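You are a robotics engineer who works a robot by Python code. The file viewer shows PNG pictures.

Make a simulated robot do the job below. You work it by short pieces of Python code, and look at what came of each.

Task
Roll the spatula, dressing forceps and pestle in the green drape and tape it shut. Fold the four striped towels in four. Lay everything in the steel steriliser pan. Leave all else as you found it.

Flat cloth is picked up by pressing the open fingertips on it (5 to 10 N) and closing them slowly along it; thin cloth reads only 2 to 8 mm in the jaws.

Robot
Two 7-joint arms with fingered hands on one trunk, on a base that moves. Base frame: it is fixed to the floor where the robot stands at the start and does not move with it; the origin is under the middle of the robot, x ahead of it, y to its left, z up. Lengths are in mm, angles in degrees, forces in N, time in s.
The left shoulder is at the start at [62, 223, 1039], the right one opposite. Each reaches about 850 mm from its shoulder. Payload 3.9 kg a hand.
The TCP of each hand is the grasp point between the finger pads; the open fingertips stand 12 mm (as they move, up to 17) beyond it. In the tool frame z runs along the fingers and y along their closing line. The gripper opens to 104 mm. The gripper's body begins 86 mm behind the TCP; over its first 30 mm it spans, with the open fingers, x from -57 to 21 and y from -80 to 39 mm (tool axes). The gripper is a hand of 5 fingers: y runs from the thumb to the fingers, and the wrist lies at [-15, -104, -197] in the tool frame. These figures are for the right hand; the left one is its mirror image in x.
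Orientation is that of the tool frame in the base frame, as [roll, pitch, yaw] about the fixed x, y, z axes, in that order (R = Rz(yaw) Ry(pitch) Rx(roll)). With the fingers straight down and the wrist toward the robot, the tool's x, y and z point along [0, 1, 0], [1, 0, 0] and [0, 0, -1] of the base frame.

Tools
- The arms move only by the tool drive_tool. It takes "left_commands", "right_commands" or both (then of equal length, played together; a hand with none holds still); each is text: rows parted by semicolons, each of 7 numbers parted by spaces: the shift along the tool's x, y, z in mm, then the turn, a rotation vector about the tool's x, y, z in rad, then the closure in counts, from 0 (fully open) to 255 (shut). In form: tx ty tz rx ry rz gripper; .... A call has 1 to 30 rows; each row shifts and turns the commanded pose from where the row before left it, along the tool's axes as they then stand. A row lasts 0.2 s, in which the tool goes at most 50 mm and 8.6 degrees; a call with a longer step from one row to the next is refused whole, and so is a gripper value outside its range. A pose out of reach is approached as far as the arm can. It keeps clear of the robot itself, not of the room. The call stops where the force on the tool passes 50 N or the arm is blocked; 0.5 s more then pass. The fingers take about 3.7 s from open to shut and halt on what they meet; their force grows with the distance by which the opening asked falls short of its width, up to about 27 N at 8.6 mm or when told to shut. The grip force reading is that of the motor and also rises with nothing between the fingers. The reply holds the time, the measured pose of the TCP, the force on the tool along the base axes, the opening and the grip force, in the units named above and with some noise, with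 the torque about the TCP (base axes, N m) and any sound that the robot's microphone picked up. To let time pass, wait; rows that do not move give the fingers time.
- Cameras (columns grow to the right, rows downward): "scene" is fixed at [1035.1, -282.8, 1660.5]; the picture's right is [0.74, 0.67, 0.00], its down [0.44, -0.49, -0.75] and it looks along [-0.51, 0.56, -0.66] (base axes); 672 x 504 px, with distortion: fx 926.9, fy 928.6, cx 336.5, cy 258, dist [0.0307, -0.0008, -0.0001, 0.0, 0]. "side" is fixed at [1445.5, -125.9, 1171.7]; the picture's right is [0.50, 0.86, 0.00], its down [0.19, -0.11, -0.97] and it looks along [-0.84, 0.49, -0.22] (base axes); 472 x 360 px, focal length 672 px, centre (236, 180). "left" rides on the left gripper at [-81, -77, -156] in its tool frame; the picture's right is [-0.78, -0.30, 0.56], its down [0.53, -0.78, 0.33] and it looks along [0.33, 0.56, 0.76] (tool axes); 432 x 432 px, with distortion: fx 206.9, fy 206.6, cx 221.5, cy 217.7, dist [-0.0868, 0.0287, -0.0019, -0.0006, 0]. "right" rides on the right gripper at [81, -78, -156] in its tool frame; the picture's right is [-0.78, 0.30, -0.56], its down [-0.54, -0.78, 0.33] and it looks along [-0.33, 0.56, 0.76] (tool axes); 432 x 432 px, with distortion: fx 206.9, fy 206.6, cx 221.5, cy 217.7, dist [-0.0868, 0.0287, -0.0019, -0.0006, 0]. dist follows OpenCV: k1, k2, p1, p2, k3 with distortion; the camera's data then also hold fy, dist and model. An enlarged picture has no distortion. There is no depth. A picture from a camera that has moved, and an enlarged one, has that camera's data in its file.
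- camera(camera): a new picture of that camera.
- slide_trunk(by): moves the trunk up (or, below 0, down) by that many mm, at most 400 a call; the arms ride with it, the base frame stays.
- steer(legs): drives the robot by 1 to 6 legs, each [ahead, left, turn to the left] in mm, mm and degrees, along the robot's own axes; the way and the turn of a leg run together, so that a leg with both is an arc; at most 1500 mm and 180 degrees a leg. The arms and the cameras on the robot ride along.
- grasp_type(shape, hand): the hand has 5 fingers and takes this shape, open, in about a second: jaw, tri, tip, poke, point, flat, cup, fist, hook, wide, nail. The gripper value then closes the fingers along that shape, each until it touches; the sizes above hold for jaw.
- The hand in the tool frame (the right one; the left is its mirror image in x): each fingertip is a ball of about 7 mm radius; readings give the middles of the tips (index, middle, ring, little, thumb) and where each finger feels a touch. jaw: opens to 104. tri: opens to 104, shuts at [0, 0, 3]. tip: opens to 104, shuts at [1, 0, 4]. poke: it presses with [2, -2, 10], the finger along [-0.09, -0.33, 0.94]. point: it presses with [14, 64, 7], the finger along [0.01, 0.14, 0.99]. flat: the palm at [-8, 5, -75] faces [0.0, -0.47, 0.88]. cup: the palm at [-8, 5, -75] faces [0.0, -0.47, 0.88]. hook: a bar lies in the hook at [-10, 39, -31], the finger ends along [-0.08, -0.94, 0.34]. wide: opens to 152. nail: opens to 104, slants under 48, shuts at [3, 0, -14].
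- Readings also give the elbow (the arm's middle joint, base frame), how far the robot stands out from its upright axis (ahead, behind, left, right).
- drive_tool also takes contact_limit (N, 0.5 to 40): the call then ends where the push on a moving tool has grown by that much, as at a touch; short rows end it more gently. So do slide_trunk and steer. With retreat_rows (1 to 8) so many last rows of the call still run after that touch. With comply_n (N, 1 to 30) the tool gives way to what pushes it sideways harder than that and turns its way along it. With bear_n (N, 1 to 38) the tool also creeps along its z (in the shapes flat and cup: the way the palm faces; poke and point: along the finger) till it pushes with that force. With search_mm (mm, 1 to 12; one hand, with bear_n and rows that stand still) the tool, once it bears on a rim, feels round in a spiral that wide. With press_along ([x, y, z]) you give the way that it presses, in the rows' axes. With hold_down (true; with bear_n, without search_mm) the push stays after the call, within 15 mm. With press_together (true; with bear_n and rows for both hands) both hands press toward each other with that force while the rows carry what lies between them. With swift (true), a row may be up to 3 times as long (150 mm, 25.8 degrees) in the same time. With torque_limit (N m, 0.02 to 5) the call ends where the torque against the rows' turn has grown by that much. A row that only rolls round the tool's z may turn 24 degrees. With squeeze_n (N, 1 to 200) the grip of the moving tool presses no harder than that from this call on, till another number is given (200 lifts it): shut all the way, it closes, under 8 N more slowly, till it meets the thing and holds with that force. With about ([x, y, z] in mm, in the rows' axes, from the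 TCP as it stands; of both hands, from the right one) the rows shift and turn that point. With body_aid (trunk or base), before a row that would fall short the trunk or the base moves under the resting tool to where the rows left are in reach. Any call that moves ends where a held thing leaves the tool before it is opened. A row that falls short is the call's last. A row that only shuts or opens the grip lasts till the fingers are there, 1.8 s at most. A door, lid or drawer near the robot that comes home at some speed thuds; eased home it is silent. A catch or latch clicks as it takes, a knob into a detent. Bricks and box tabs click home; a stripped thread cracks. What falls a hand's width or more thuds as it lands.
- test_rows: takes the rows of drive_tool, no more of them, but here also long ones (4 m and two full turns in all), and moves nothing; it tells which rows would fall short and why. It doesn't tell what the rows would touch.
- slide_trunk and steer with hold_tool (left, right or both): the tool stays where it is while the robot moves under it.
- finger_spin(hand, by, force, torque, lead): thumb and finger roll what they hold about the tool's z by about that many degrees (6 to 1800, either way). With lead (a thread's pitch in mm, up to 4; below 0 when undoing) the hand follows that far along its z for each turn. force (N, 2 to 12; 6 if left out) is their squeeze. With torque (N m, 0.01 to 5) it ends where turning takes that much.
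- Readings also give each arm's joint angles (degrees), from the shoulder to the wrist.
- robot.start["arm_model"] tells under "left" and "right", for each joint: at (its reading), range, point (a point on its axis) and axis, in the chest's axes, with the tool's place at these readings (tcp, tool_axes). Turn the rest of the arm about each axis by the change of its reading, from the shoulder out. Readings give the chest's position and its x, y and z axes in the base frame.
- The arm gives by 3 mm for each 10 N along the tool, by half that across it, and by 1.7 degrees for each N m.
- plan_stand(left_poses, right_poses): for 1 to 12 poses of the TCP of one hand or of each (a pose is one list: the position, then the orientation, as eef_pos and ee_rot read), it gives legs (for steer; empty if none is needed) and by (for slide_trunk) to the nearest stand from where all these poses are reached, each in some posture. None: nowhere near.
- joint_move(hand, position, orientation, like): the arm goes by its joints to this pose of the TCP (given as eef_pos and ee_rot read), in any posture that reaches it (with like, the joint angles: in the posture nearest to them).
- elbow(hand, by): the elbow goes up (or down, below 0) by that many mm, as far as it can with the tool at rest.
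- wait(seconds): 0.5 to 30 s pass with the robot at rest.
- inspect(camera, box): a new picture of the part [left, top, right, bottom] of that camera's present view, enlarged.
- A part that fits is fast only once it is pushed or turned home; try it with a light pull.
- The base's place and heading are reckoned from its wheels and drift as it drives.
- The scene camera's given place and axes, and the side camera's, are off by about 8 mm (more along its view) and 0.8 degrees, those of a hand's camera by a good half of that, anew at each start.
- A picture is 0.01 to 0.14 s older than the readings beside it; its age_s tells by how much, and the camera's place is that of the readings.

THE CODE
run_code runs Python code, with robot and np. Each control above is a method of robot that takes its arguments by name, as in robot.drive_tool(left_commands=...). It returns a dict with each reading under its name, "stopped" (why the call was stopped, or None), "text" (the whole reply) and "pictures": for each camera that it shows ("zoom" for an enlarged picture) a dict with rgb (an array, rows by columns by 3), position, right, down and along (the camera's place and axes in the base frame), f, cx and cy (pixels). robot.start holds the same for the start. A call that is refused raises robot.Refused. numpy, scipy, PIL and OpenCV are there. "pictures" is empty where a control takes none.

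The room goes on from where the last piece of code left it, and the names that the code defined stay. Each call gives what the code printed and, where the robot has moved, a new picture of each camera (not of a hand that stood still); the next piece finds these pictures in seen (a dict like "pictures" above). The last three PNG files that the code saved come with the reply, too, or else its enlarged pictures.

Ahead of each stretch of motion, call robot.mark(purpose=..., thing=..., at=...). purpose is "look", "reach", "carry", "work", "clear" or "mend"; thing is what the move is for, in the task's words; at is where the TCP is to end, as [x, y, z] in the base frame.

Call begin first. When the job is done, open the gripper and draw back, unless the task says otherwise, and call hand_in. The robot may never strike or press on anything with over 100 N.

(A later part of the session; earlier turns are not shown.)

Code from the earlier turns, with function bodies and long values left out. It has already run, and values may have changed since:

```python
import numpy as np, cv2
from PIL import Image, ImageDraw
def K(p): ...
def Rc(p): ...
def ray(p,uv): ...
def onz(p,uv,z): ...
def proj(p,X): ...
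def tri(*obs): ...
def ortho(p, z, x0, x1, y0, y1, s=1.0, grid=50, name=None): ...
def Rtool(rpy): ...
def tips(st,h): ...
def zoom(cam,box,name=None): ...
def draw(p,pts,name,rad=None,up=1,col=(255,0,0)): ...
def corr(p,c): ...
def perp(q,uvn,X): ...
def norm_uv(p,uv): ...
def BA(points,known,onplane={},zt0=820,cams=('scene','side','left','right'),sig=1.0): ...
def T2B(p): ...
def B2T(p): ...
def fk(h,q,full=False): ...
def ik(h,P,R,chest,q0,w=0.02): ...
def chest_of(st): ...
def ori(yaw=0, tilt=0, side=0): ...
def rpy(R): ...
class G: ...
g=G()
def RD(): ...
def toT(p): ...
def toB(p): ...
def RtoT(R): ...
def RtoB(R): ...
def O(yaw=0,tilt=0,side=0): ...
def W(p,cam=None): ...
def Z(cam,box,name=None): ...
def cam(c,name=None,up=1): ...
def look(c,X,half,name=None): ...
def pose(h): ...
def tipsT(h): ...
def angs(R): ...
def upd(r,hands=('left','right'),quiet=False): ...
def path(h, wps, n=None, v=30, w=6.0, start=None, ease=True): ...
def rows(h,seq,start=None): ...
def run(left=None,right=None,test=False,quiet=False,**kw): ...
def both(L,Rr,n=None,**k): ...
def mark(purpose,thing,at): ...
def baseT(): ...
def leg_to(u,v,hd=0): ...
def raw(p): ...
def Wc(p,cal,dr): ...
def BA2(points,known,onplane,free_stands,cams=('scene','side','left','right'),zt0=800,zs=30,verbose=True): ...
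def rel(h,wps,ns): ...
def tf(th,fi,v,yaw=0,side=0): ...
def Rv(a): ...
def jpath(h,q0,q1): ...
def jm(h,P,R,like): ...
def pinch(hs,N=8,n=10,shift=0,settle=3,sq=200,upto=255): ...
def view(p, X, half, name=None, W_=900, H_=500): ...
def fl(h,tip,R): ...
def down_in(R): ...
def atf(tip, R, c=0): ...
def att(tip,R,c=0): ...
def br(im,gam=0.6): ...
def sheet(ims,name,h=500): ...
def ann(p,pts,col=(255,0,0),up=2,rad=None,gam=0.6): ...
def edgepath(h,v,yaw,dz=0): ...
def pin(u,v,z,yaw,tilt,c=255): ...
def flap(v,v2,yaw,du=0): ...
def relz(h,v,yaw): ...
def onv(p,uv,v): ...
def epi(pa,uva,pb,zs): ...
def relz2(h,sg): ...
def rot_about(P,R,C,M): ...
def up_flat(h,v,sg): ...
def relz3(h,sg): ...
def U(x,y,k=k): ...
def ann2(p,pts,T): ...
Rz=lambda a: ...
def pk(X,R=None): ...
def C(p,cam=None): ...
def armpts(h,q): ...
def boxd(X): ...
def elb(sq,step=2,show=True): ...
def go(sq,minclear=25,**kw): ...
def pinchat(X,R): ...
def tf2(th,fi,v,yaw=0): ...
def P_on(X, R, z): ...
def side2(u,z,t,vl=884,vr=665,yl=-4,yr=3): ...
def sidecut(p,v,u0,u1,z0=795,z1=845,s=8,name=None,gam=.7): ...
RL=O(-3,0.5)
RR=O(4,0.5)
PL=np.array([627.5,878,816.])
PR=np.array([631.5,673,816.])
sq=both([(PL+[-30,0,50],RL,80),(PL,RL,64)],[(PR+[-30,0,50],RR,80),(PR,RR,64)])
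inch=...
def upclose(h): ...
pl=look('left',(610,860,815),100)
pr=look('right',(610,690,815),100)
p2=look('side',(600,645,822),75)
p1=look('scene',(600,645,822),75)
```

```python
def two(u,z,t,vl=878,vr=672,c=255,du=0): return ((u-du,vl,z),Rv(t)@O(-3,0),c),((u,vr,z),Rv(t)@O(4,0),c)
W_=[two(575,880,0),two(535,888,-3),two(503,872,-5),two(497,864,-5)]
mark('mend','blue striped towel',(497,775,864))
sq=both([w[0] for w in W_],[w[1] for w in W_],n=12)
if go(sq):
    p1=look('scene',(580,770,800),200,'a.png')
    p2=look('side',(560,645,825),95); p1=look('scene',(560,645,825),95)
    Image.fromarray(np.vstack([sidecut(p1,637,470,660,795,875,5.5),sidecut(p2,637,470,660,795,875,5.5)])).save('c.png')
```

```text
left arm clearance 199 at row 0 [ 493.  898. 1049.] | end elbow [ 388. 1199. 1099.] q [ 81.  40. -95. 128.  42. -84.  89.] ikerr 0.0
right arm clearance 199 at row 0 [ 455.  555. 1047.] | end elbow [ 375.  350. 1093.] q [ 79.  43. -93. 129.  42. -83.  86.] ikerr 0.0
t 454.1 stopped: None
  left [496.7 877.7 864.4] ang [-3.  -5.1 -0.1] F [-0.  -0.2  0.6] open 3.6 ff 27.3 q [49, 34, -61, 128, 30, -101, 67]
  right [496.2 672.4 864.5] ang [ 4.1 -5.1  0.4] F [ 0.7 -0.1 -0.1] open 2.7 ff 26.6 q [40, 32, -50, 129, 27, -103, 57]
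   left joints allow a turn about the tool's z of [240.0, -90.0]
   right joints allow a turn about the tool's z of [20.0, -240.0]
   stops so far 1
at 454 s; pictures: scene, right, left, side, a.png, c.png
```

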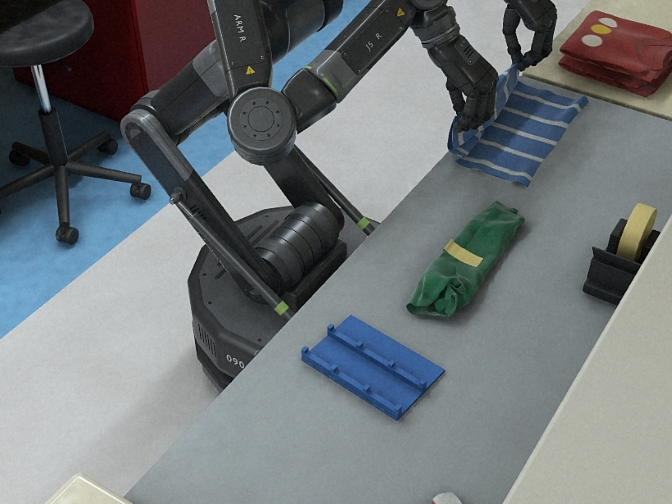

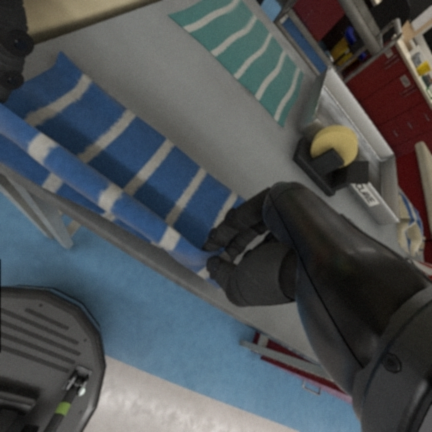

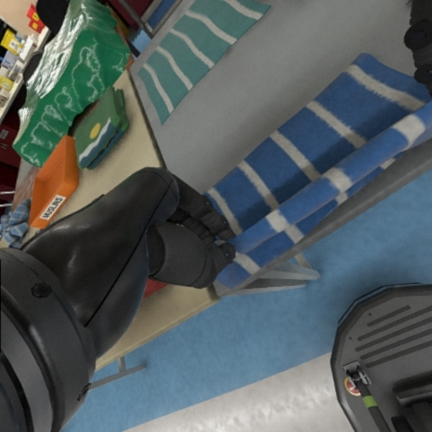

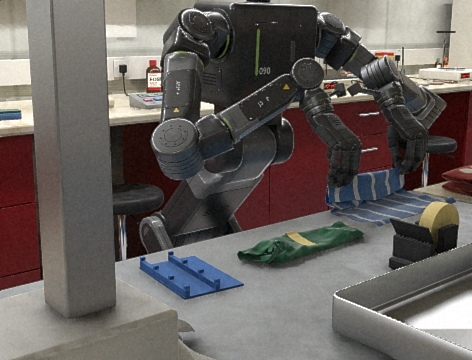

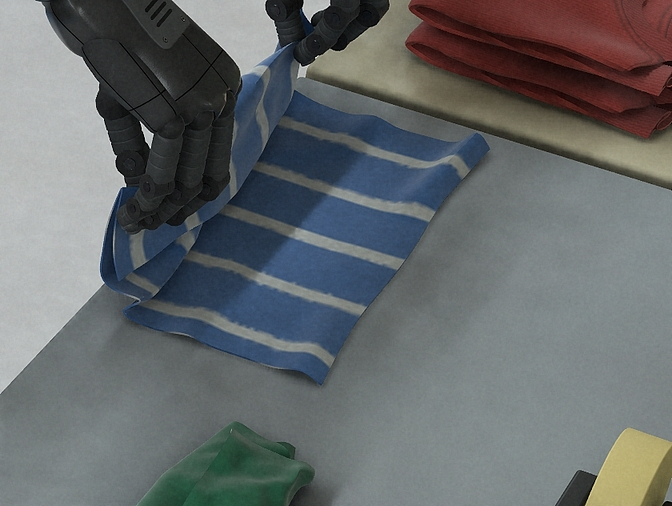

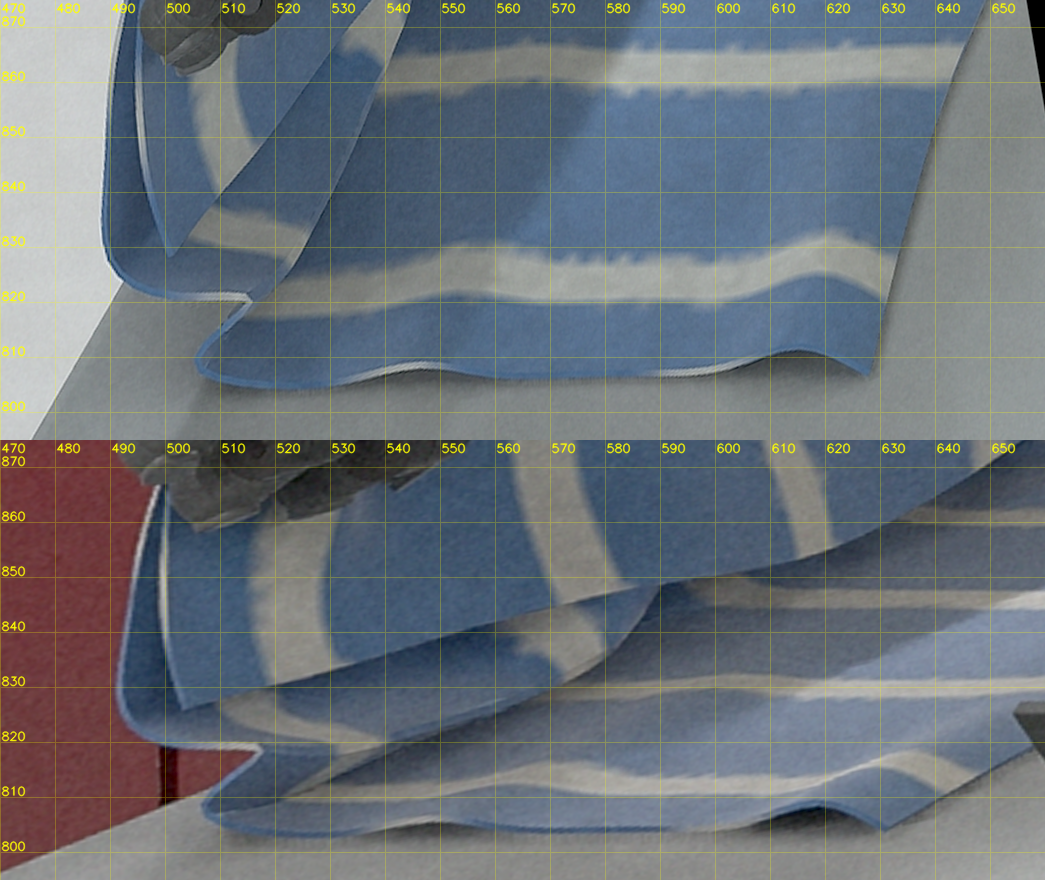

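```python
W_=[two(488,886,-5),two(479,874,-5)]
sq=both([w[0] for w in W_],[w[1] for w in W_],n=5)
W2=[two(505,880,5),two(540,866,25),two(556,850,45),two(552,830,52)]
s2=both([w[0] for w in W2],[w[1] for w in W2],n=14,start=None)
s2={h:path(h,[w[i] for w in W2],n=14,start=sq[h][-1]) for i,h in enumerate(('left','right'))}
sq={h:sq[h]+s2[h] for h in sq}
mark('mend','blue striped towel',(552,775,830))
if go(sq):
    p1=look('scene',(580,770,800),200,'a.png')
    p2=look('side',(560,645,825),95); p1=look('scene',(560,645,825),95)
    Image.fromarray(np.vstack([sidecut(p1,637,470,660,795,875,5.5),sidecut(p2,637,470,660,795,875,5.5)])).save('c.png')
```

```text
left arm clearance 114 at row 18 [333. 898. 870.] | end elbow [ 141. 1132.  854.] q [  2.  25. -46. 116. -66. -50.  78.] ikerr 0.0
right arm clearance 114 at row 18 [333. 650. 870.] | end elbow [135. 421. 858.] q [  2.  27. -45. 117. -65. -48.  78.] ikerr 0.0
t 459.3 stopped: None
  left [552.4 878.  829.7] ang [-4.9 51.9  3.6] F [ 0.1 -1.2  0.8] open 2.7 ff 26.9 q [33, 38, -84, 116, -56, -78, 94]
  right [553.3 671.4 830. ] ang [ 6.4 51.7 -5.3] F [1.  2.5 0.8] open 2.5 ff 27.2 q [20, 38, -68, 117, -60, -66, 89]
   left joints allow a turn about the tool's z of [300.0, -130.0]
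   right joints allow a turn about the tool's z of [110.0, -300.0]
   stops so far 1
at 459 s; pictures: scene, right, left, side, a.png, c.png
```

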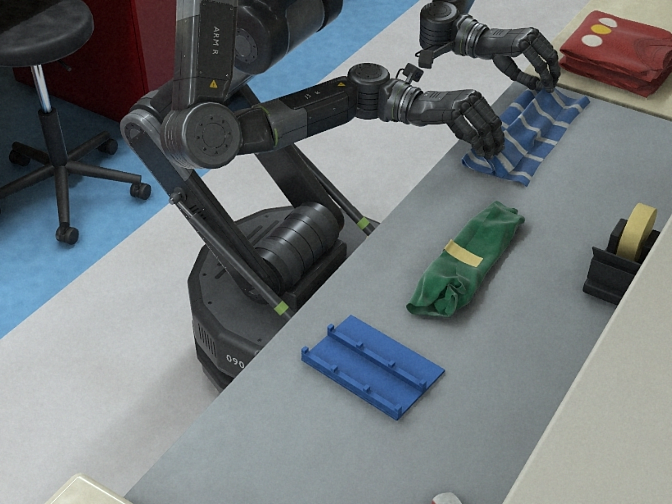

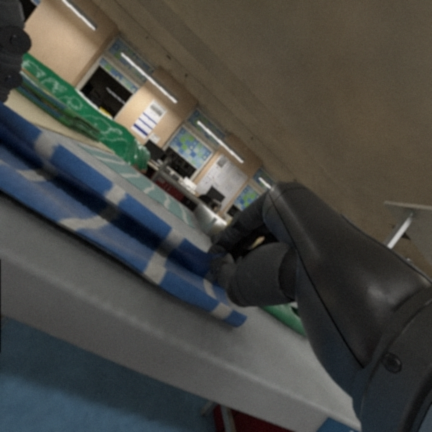

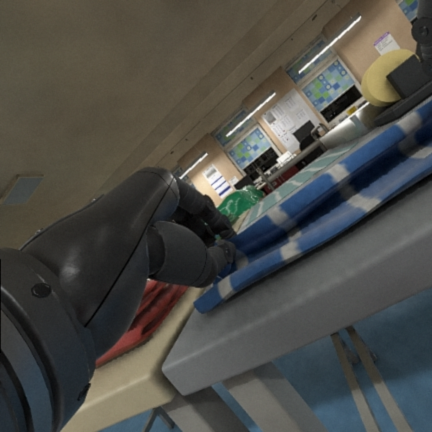

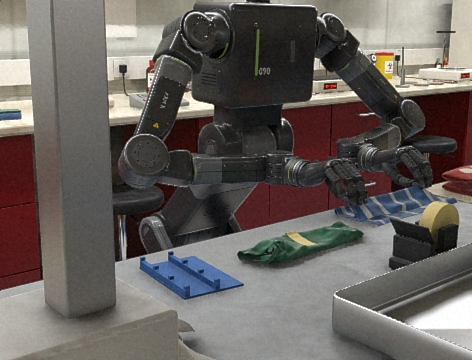

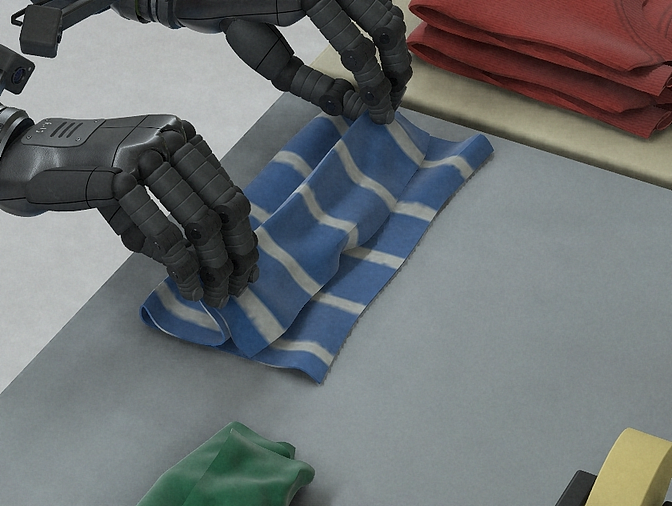

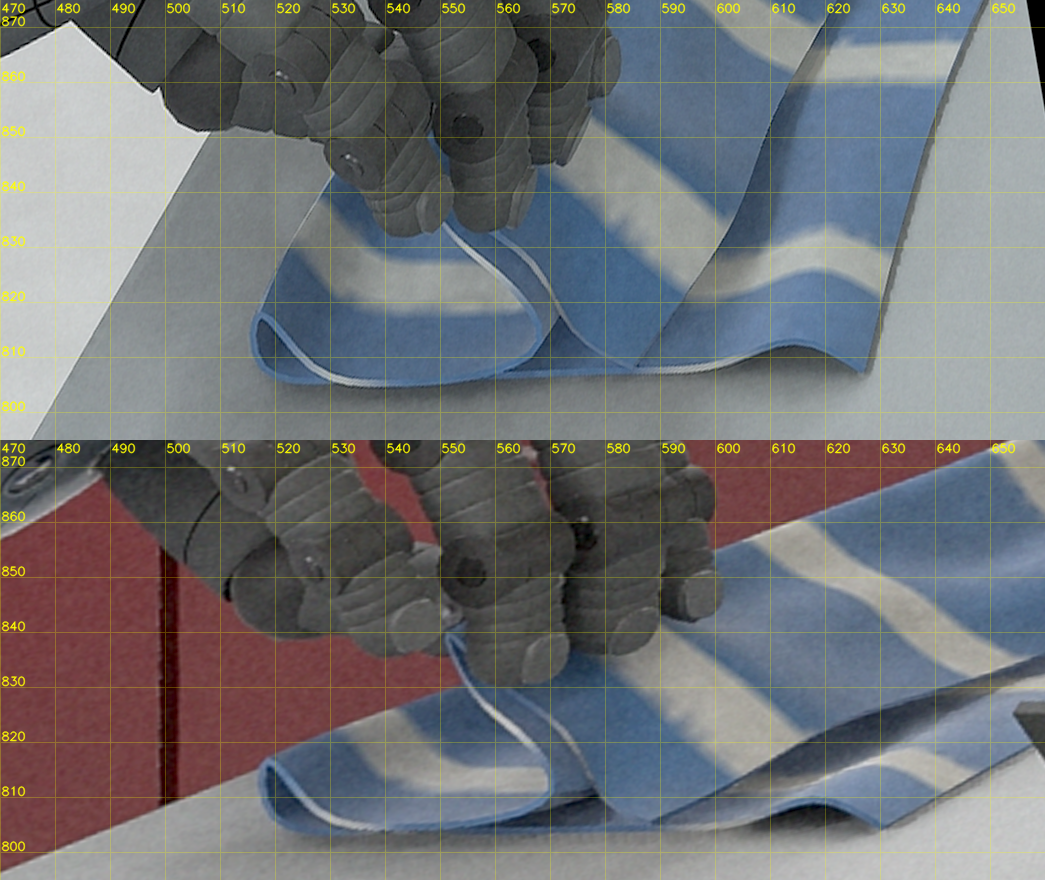

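```python
W2=[two(568,848,52),two(593,846,52),two(593,831,52)]
sq=both([w[0] for w in W2],[w[1] for w in W2],n=10)
mark('mend','blue striped towel',(593,775,831))
if go(sq):
    def relz5(h):
        P,R=pose(h)
        return rel(h,[(P+[-1,0,3],R,215),[(P+[-10,0,12],Rv(-14)@R,170),(P+[-4,0,38],Rv(-45)@R,140)]],[3,9])
    go(dict(left=relz5('left'),right=relz5('right')))
    p1=look('scene',(580,770,800),200,'a.png')
    o=[ortho(p,806,480,700,600,960,1.6,50) for p in (cam('left'),cam('right'),p1)]
    Image.fromarray(br(np.hstack(o),.8)).save('b.png')
    p2=look('side',(570,645,825),95); p1=look('scene',(570,645,825),95)
    Image.fromarray(np.vstack([sidecut(p1,637,480,670,795,865,5.5),sidecut(p2,637,480,670,795,865,5.5)])).save('c.png')
```

```text
left arm clearance 79 at row 9 [374. 898. 871.] | end elbow [ 173. 1124.  853.] q [  8.  24. -46. 111. -62. -48.  78.] ikerr 0.0
right arm clearance 78 at row 9 [374. 650. 871.] | end elbow [166. 430. 855.] q [  8.  26. -44. 112. -61. -46.  77.] ikerr 0.0
t 462.3 stopped: None
  left [593.2 878.7 831. ] ang [-4.4 51.9  3.6] F [-0.1 -1.   0.2] open 2.7 ff 27.5 q [36, 36, -81, 111, -52, -74, 95]
  right [593.6 672.2 830.6] ang [ 6.1 52.1 -4.9] F [0.9 2.2 0.7] open 2.5 ff 26.5 q [25, 36, -67, 112, -57, -63, 90]
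   left joints allow a turn about the tool's z of [130.0, -120.0]
   right joints allow a turn about the tool's z of [110.0, -130.0]
   stops so far 1
left arm clearance 79 at row 0 [374. 898. 872.] | end elbow [ 359. 1178.  999.] q [ 57.  35. -68. 117.  23. -86.  67.] ikerr 0.1
right arm clearance 78 at row 0 [374. 651. 871.] | end elbow [ 360.  367. 1024.] q [ 62.  39. -74. 117.  25. -82.  70.] ikerr 0.0
t 465.9 stopped: None
  left [589.4 877.5 868.8] ang [-2.9  7.   0.6] F [-0.2 -0.2  0.2] open 45.4 ff 0.1 q [55, 34, -66, 117, 21, -87, 66]
  right [588.7 672.1 868.1] ang [ 4.   7.2 -0.6] F [ 0.3  0.2 -0.1] open 45.4 ff 0.0 q [46, 33, -54, 118, 19, -87, 56]
   left joints allow a turn about the tool's z of [230.0, -40.0]
   right joints allow a turn about the tool's z of [40.0, -230.0]
   stops so far 1
at 466 s; pictures: scene, right, left, side, a.png, b.png, c.png
```

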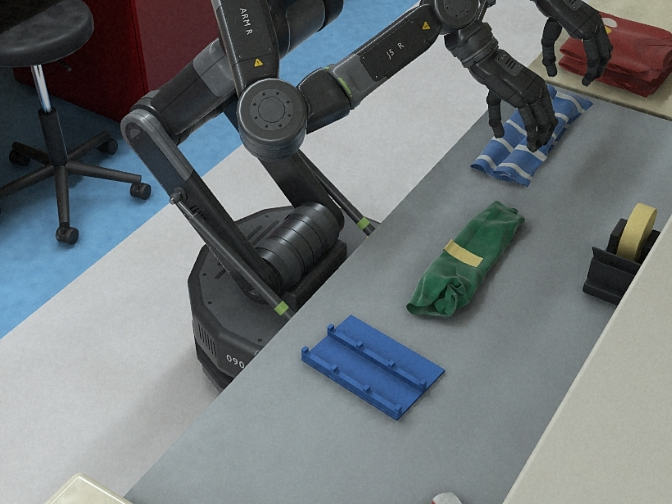

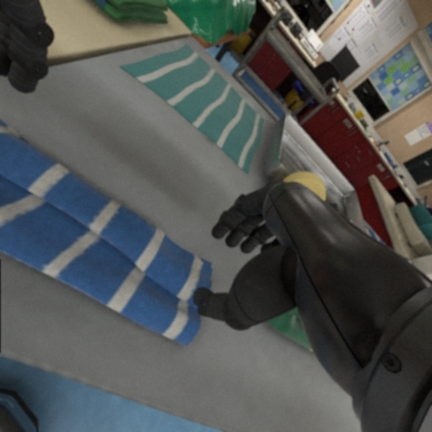

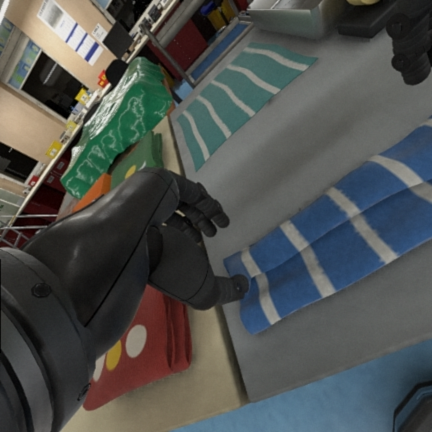

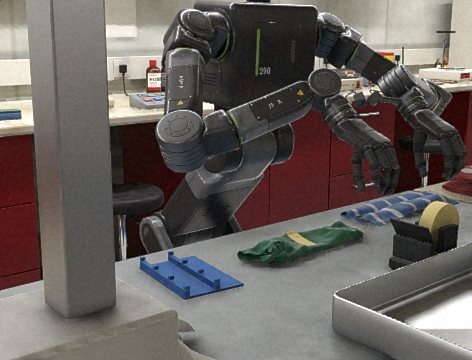

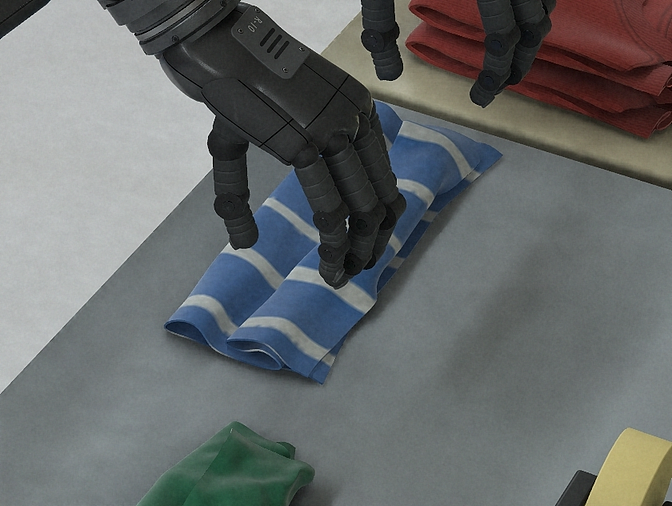

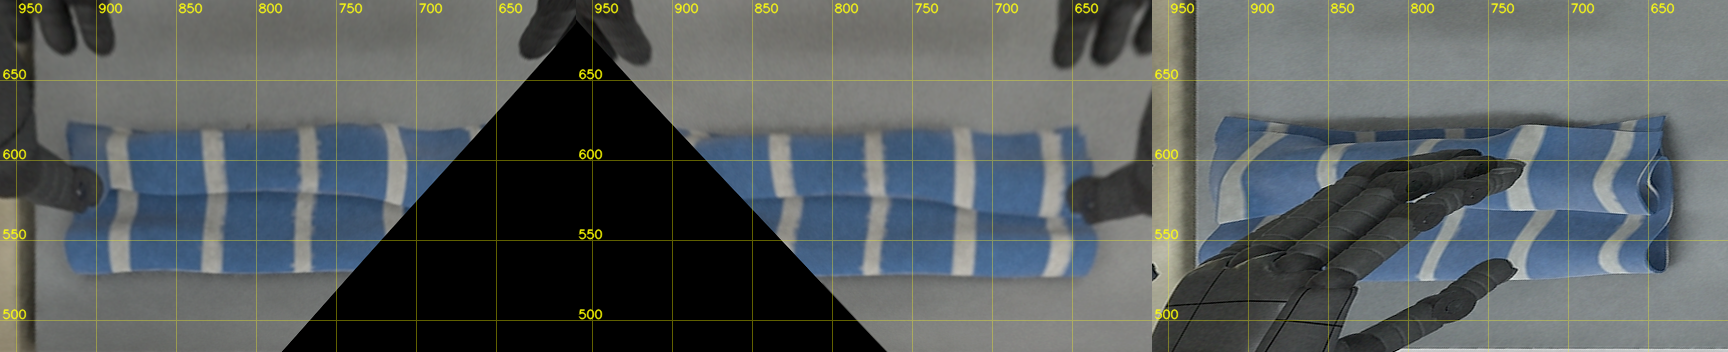

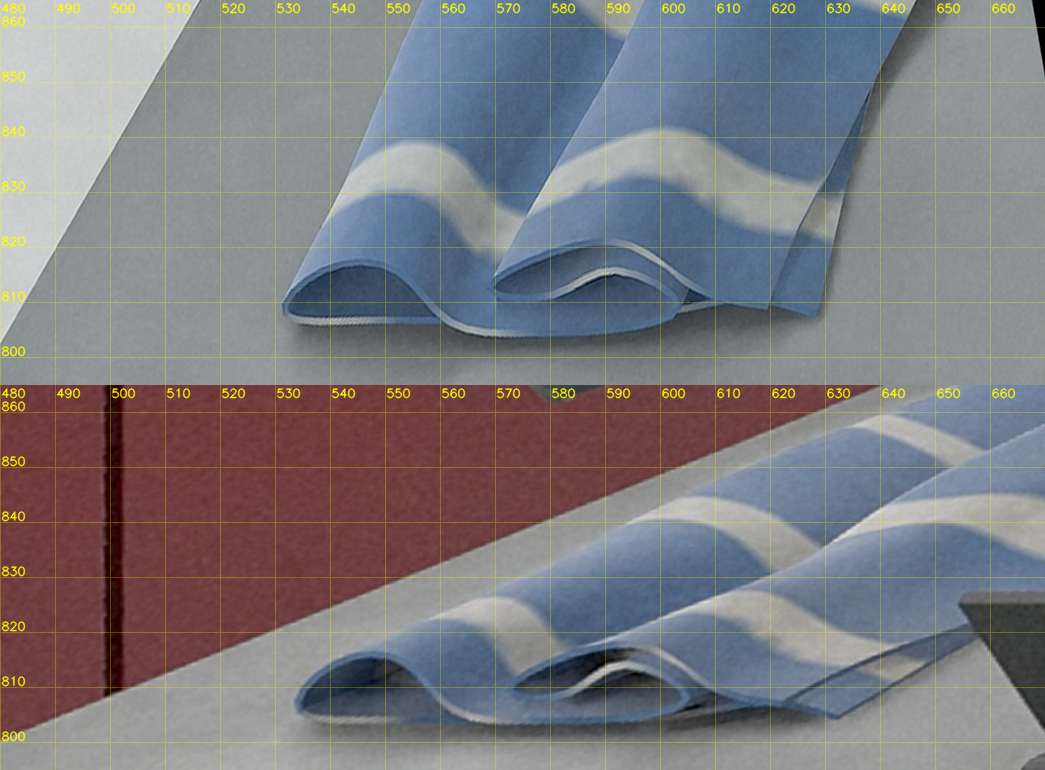

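```python
RL=O(-3,1.5); RR=O(4,1.5)
PL=np.array([588,879,818.]); PR=np.array([585.5,672,818.])
mark('mend','blue striped towel',(PL+PR)/2)
sq=both([(PL,RL,152)],[(PR,RR,150)],n=6)
if go(sq):
    inch(0,-30.5,n=14,settle=6,N=6)
    for h in ('left','right'): print(tipsT(h))
    p1=look('scene',(580,770,800),200,'a.png')
    o=[ortho(p,806,460,700,600,960,1.6,50) for p in (cam('left'),cam('right'),p1)]
    Image.fromarray(br(np.hstack(o),.8)).save('b.png')
    p2=look('side',(560,645,825),100); p1=look('scene',(560,645,825),100)
    Image.fromarray(np.vstack([sidecut(p1,637,470,660,795,865,5.5),sidecut(p2,637,470,660,795,865,5.5)])).save('c.png')
```

```text
left arm clearance 162 at row 5 [ 479.  900. 1012.] | end elbow [ 371. 1183. 1023.] q [ 63.  36. -81. 111.  28. -77.  74.] ikerr 0.0
right arm clearance 162 at row 5 [ 477.  649. 1012.] | end elbow [ 361.  370. 1020.] q [ 62.  38. -80. 112.  28. -76.  71.] ikerr 0.0
t 468.3 stopped: None
  left [587.2 879.4 818.7] ang [-2.9  1.6 -0.2] F [-0.  -0.1  0.8] open 42.6 ff 0.1 q [51, 34, -66, 111, 23, -82, 64]
  right [585.1 672.2 818.4] ang [ 3.9  1.5 -0.2] F [ 0.3 -0.  -0.1] open 42.1 ff 0.1 q [43, 32, -55, 112, 20, -84, 54]
   left joints allow a turn about the tool's z of [220.0, -110.0]
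   right joints allow a turn about the tool's z of [50.0, -220.0]
   stops so far 1
t 473.1 stopped: None
  left [555.2 880.8 810.8] ang [-2.7  1.2 -0.3] F [-1.4 -1.2  6.3] open 93.7 ff 0.0 q [48, 35, -67, 116, 20, -84, 67]
  right [554.6 670.8 810.8] ang [3.8 1.4 0. ] F [0.6 2.1 4.9] open 98.4 ff 0.1 q [39, 34, -56, 117, 18, -85, 57]
   right_touch [None, [-7.3, 63.6, 12.3], None, None, None]
   left joints allow a turn about the tool's z of [230.0, -40.0]
   right joints allow a turn about the tool's z of [40.0, -230.0]
   stops so far 1
[[614.6 873.3 808.7]
 [614.5 889.5 808.2]
 [615.4 905.9 810.3]
 [613.1 920.7 830.8]
 [496.3 884.  808.4]]
[[613.2 680.4 809.9]
 [614.6 664.6 807.8]
 [615.  646.7 811.8]
 [610.  631.3 828.8]
 [492.4 667.6 809.3]]
at 475 s; pictures: scene, right, left, side, a.png, b.png, c.png
```

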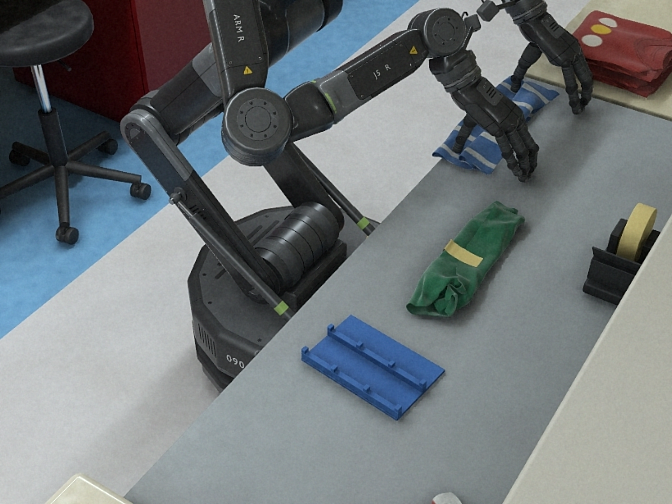

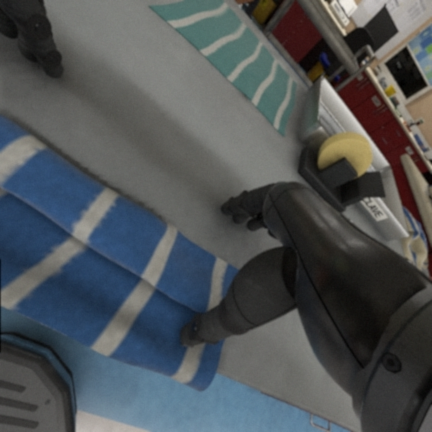

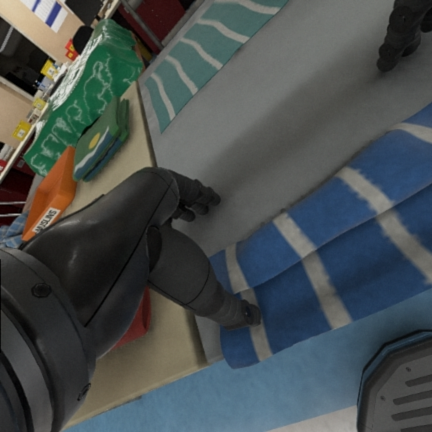

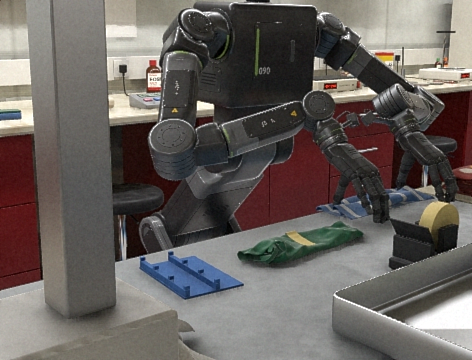

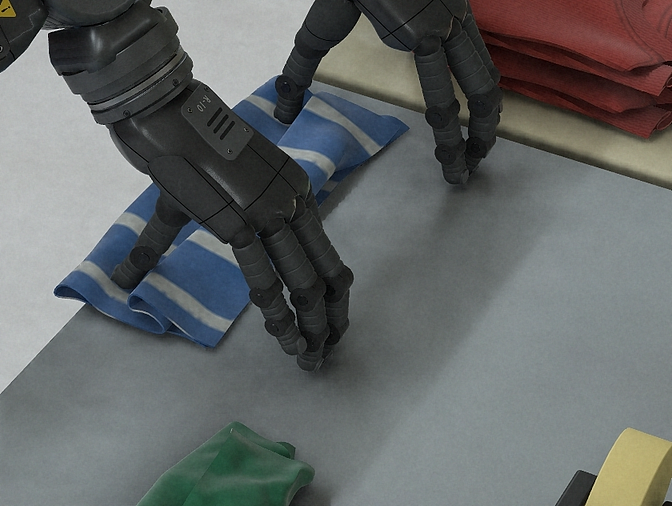

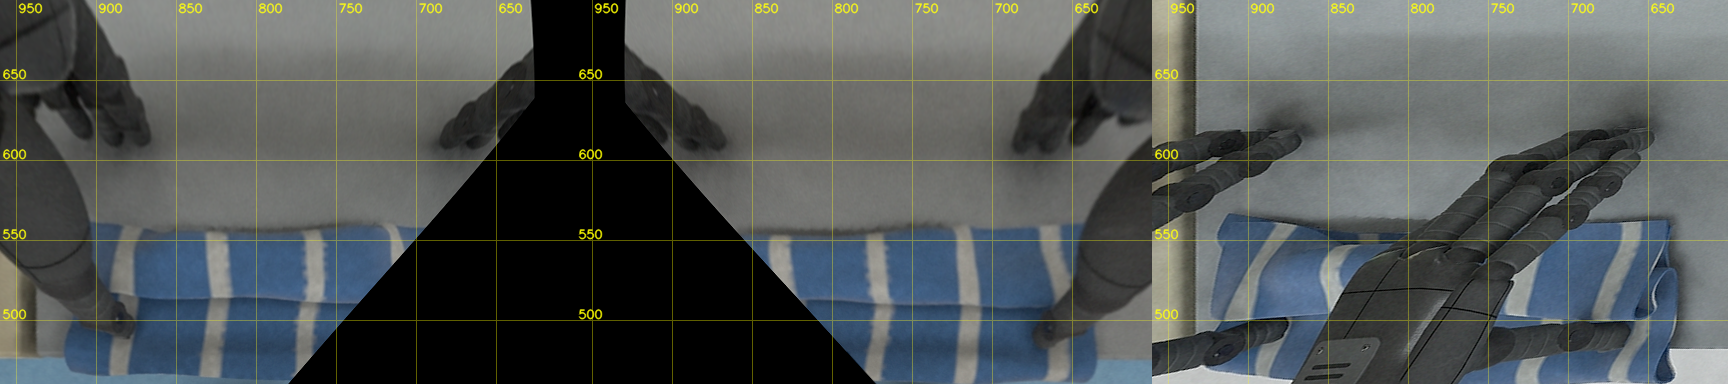

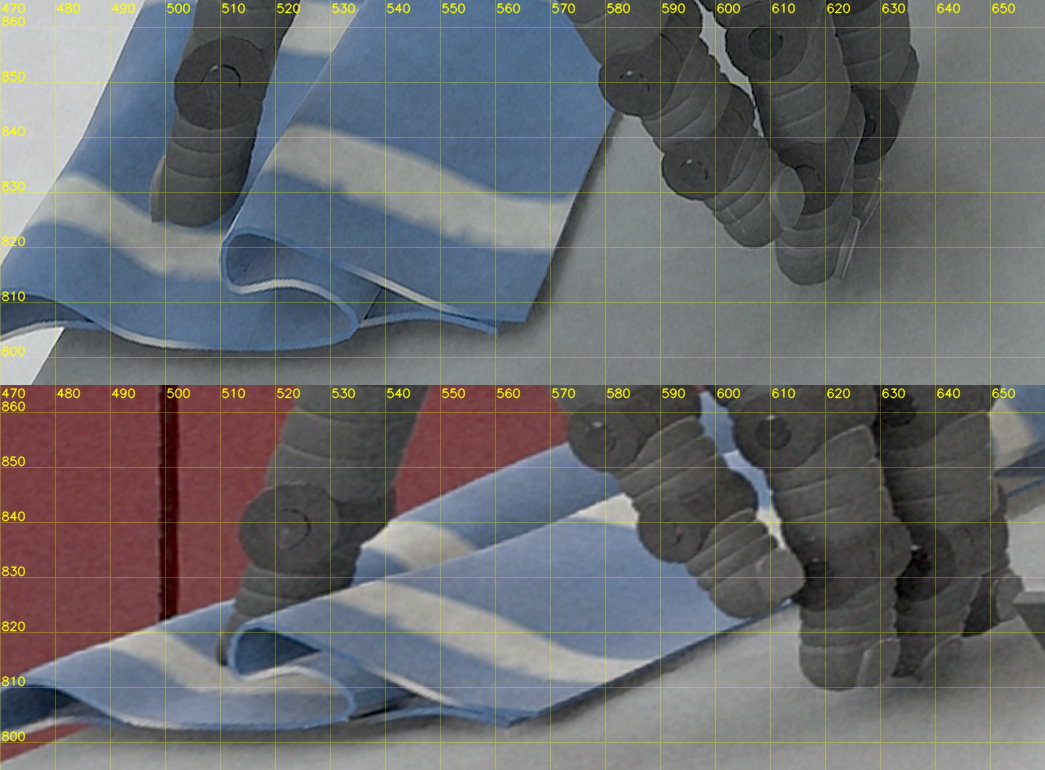

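```python
import inspect as _ins
for h in ('left','right'):
    P,R=pose(h); print(h,np.round(P,1),np.round(angs(R),1)); print(np.round(tipsT(h),1))
print(baseT())
ps={c:cam(c) for c in ('scene','side','left','right')}
sheet([ps[c]['rgb'] for c in ps],'all.png',500)
```

```text
left [555.2 880.8 810.8] [-2.7  1.2 -0.3]
[[614.6 873.3 808.7]
 [614.5 889.5 808.2]
 [615.4 905.9 810.3]
 [613.1 920.7 830.8]
 [496.3 884.  808.4]]
right [554.6 670.8 810.8] [3.8 1.4 0. ]
[[613.2 680.4 809.9]
 [614.6 664.6 807.8]
 [615.  646.7 811.8]
 [610.  631.3 828.8]
 [492.4 667.6 809.3]]
(array([102.1, 782.7]), np.float64(-0.2016955464348547))
at 478 s; pictures: none, as the robot has not moved
```

```python
sheet([ps[c]['rgb'] for c in ('scene','side')],'all.png',600)
sheet([br(ps[c]['rgb'],.7) for c in ('left','right')],'hands.png',800)
z=look('scene',(540,780,805),190)
sheet([br(z['rgb'],.7)],'z.png',1000)
```

```text
at 480 s; pictures: all.png, hands.png, z.png
```

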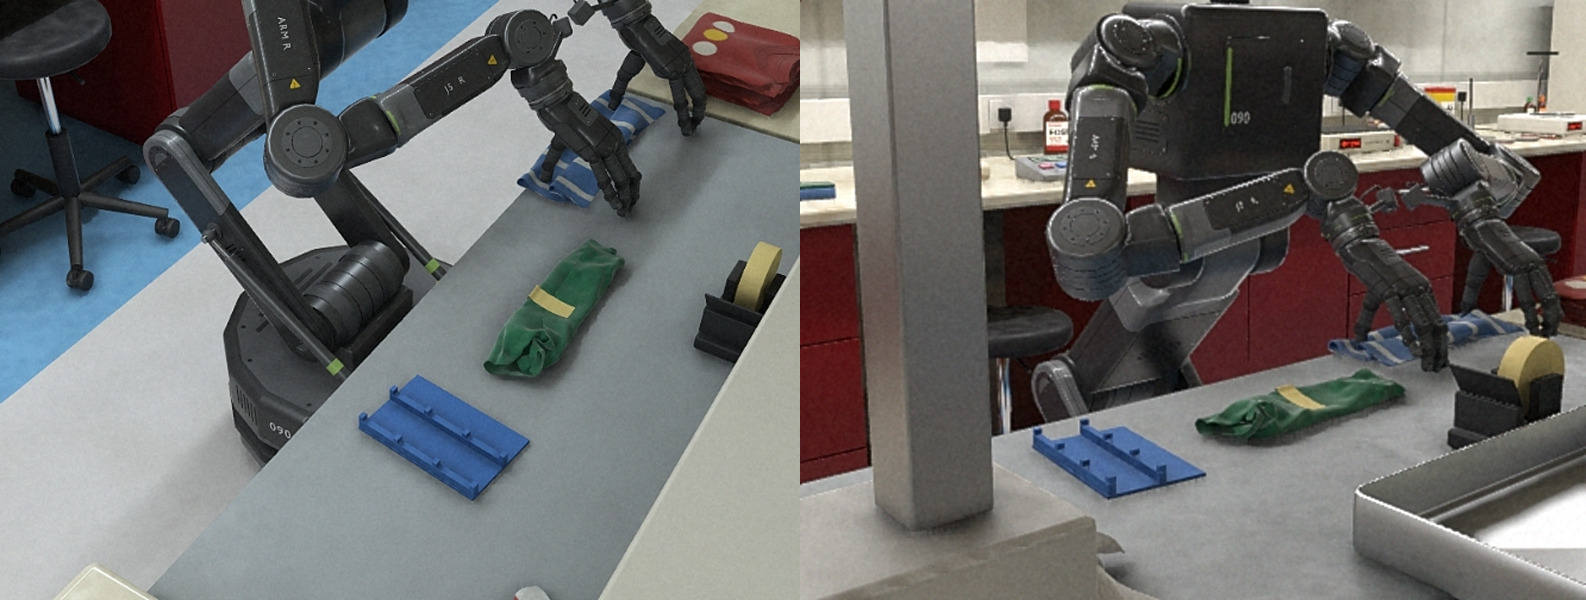

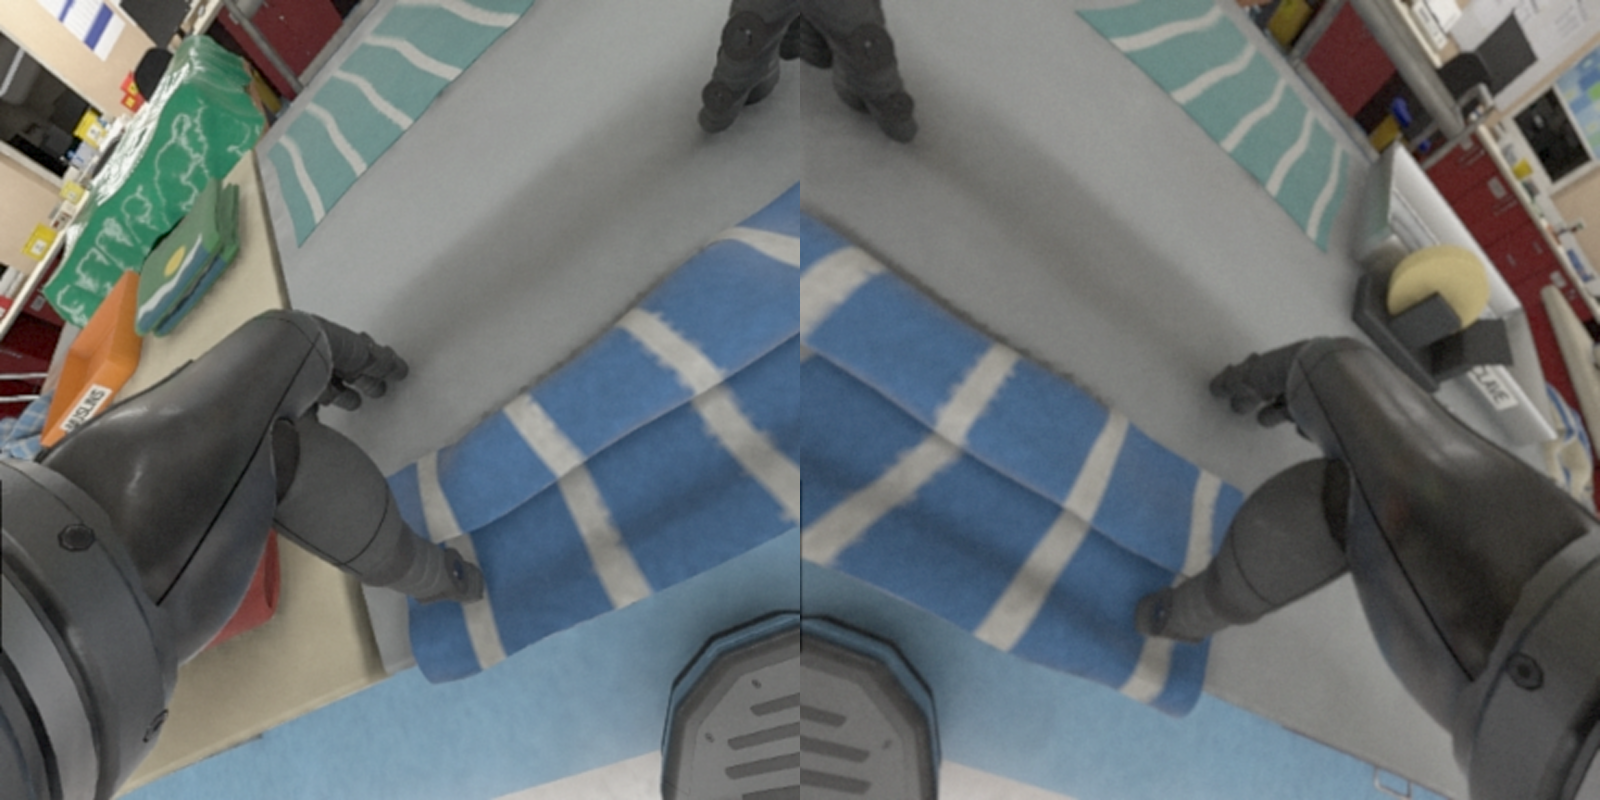

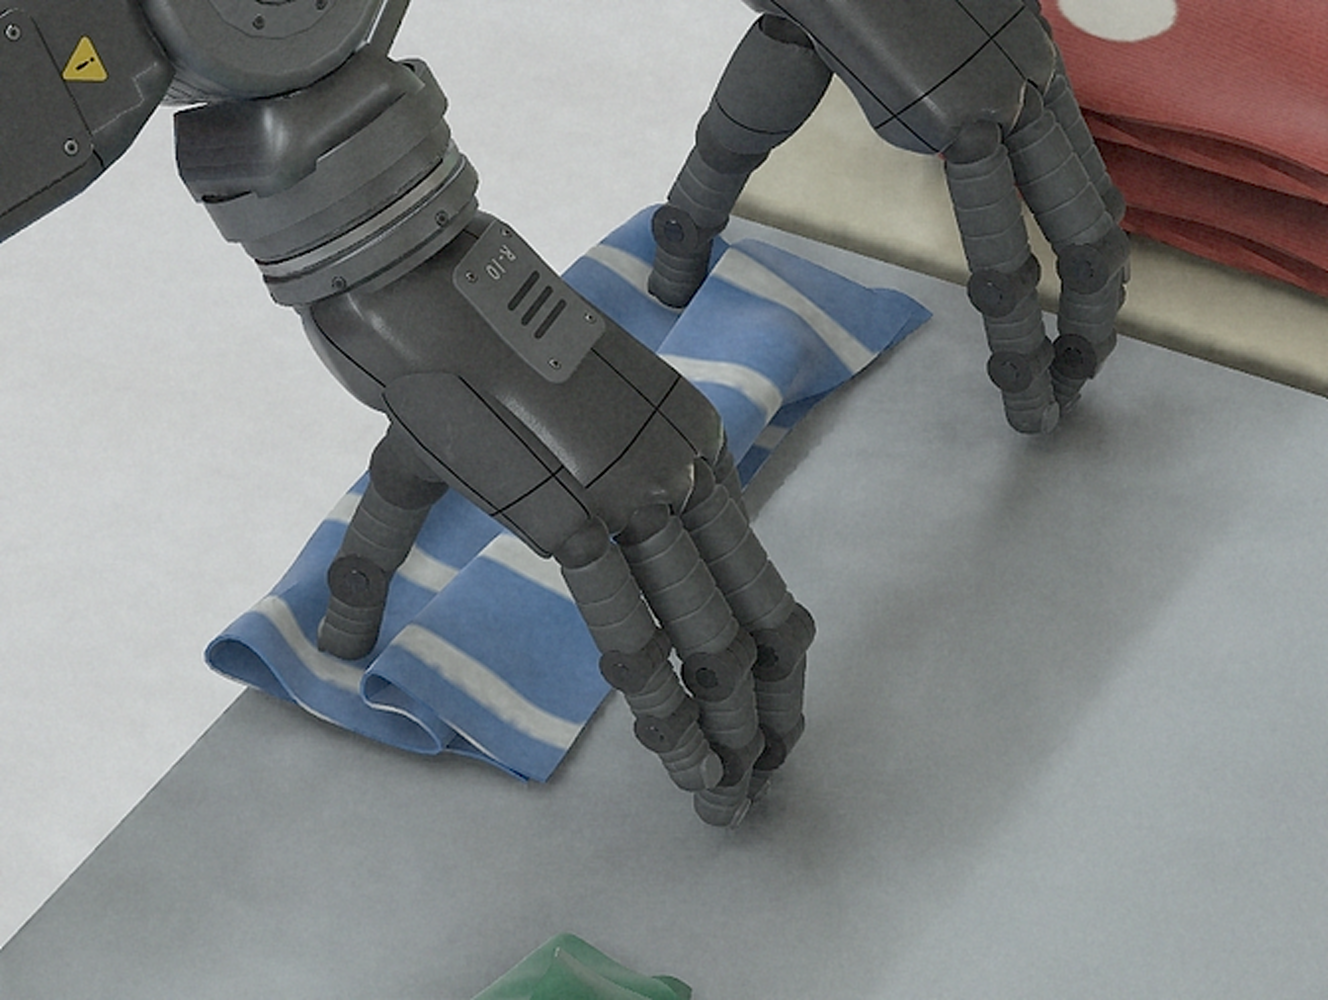

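```python
zs=look('scene',(540,780,805),190)
a=ortho(zs,804,440,660,610,950,2.6,20)
b=ortho(ps['left'],804,440,660,760,950,2.6,20); c=ortho(ps['right'],804,440,660,610,800,2.6,20)
print(type(a),getattr(a,'shape',None))
sheet([br(a,.7),br(b,.7),br(c,.7)],'o.png',600)
z1=look('scene',(520,640,808),70); z2=look('scene',(520,915,808),70)
Image.fromarray(np.vstack([sidecut(z1,636,450,590,795,840,10),sidecut(z2,916,450,590,795,840,10)])).save('s.png')
r=robot.wait(seconds=0.5); print(r['text'])
```

```text
<class 'numpy.ndarray'> (572, 884, 3)
t: 485.1
left_eef_pos: [403.7, 952.2, 811.6]
left_ee_rot: [178.8, 0.3, 96.3]
left_wrist_force: [0.2, -0.7, 6.7]
left_mean force: [0.24, -0.86, 6.78]
left_moment: [-0.06, 0.35, 0.03]
left_opening: 93.9
left_finger_force: 0.1
left_shape: jaw
left_fingertips: [[-4.7, 59.6, 3.4], [11.5, 58.7, 3.8], [27.9, 58.9, 1.6], [42.5, 56.3, -19.0], [-0.1, -57.3, 1.2]]
left_joint angles: [48.1, 35.1, -66.5, 116.4, 20.5, -84.6, 66.5]
left_elbow: [137.0, 1212.0, 965.0]
right_eef_pos: [435.5, 744.9, 811.4]
right_ee_rot: [178.9, 0.0, 103.0]
right_wrist_force: [0.3, 0.3, 6.8]
right_mean force: [0.01, 0.38, 6.57]
right_moment: [-0.07, 0.49, -0.01]
right_opening: 93.4
right_finger_force: 0.1
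right_shape: jaw
right_fingertips: [[5.7, 59.1, 2.3], [-11.6, 59.4, 4.1], [-28.1, 58.7, 0.4], [-42.9, 55.9, -18.3], [-0.2, -57.5, 1.2]]
right_joint angles: [39.3, 33.7, -55.6, 117.2, 18.1, -85.4, 56.5]
right_elbow: [232.0, 430.0, 936.0]
trunk travel left (down, up): [-272.0, 119.0]
robot x, y, heading: [-28.6, 783.8, 8.9]
stands out: [530.0, 380.0, 470.0, 470.0]
chest position: [-41.8, 782.5, 1157.6]
chest axes: [[0.9867, 0.1542, -0.0522], [-0.1544, 0.988, 0.0], [0.0516, 0.008, 0.9986]]
stops so far: 1
at 485 s; pictures: scene, side, o.png, s.png
```

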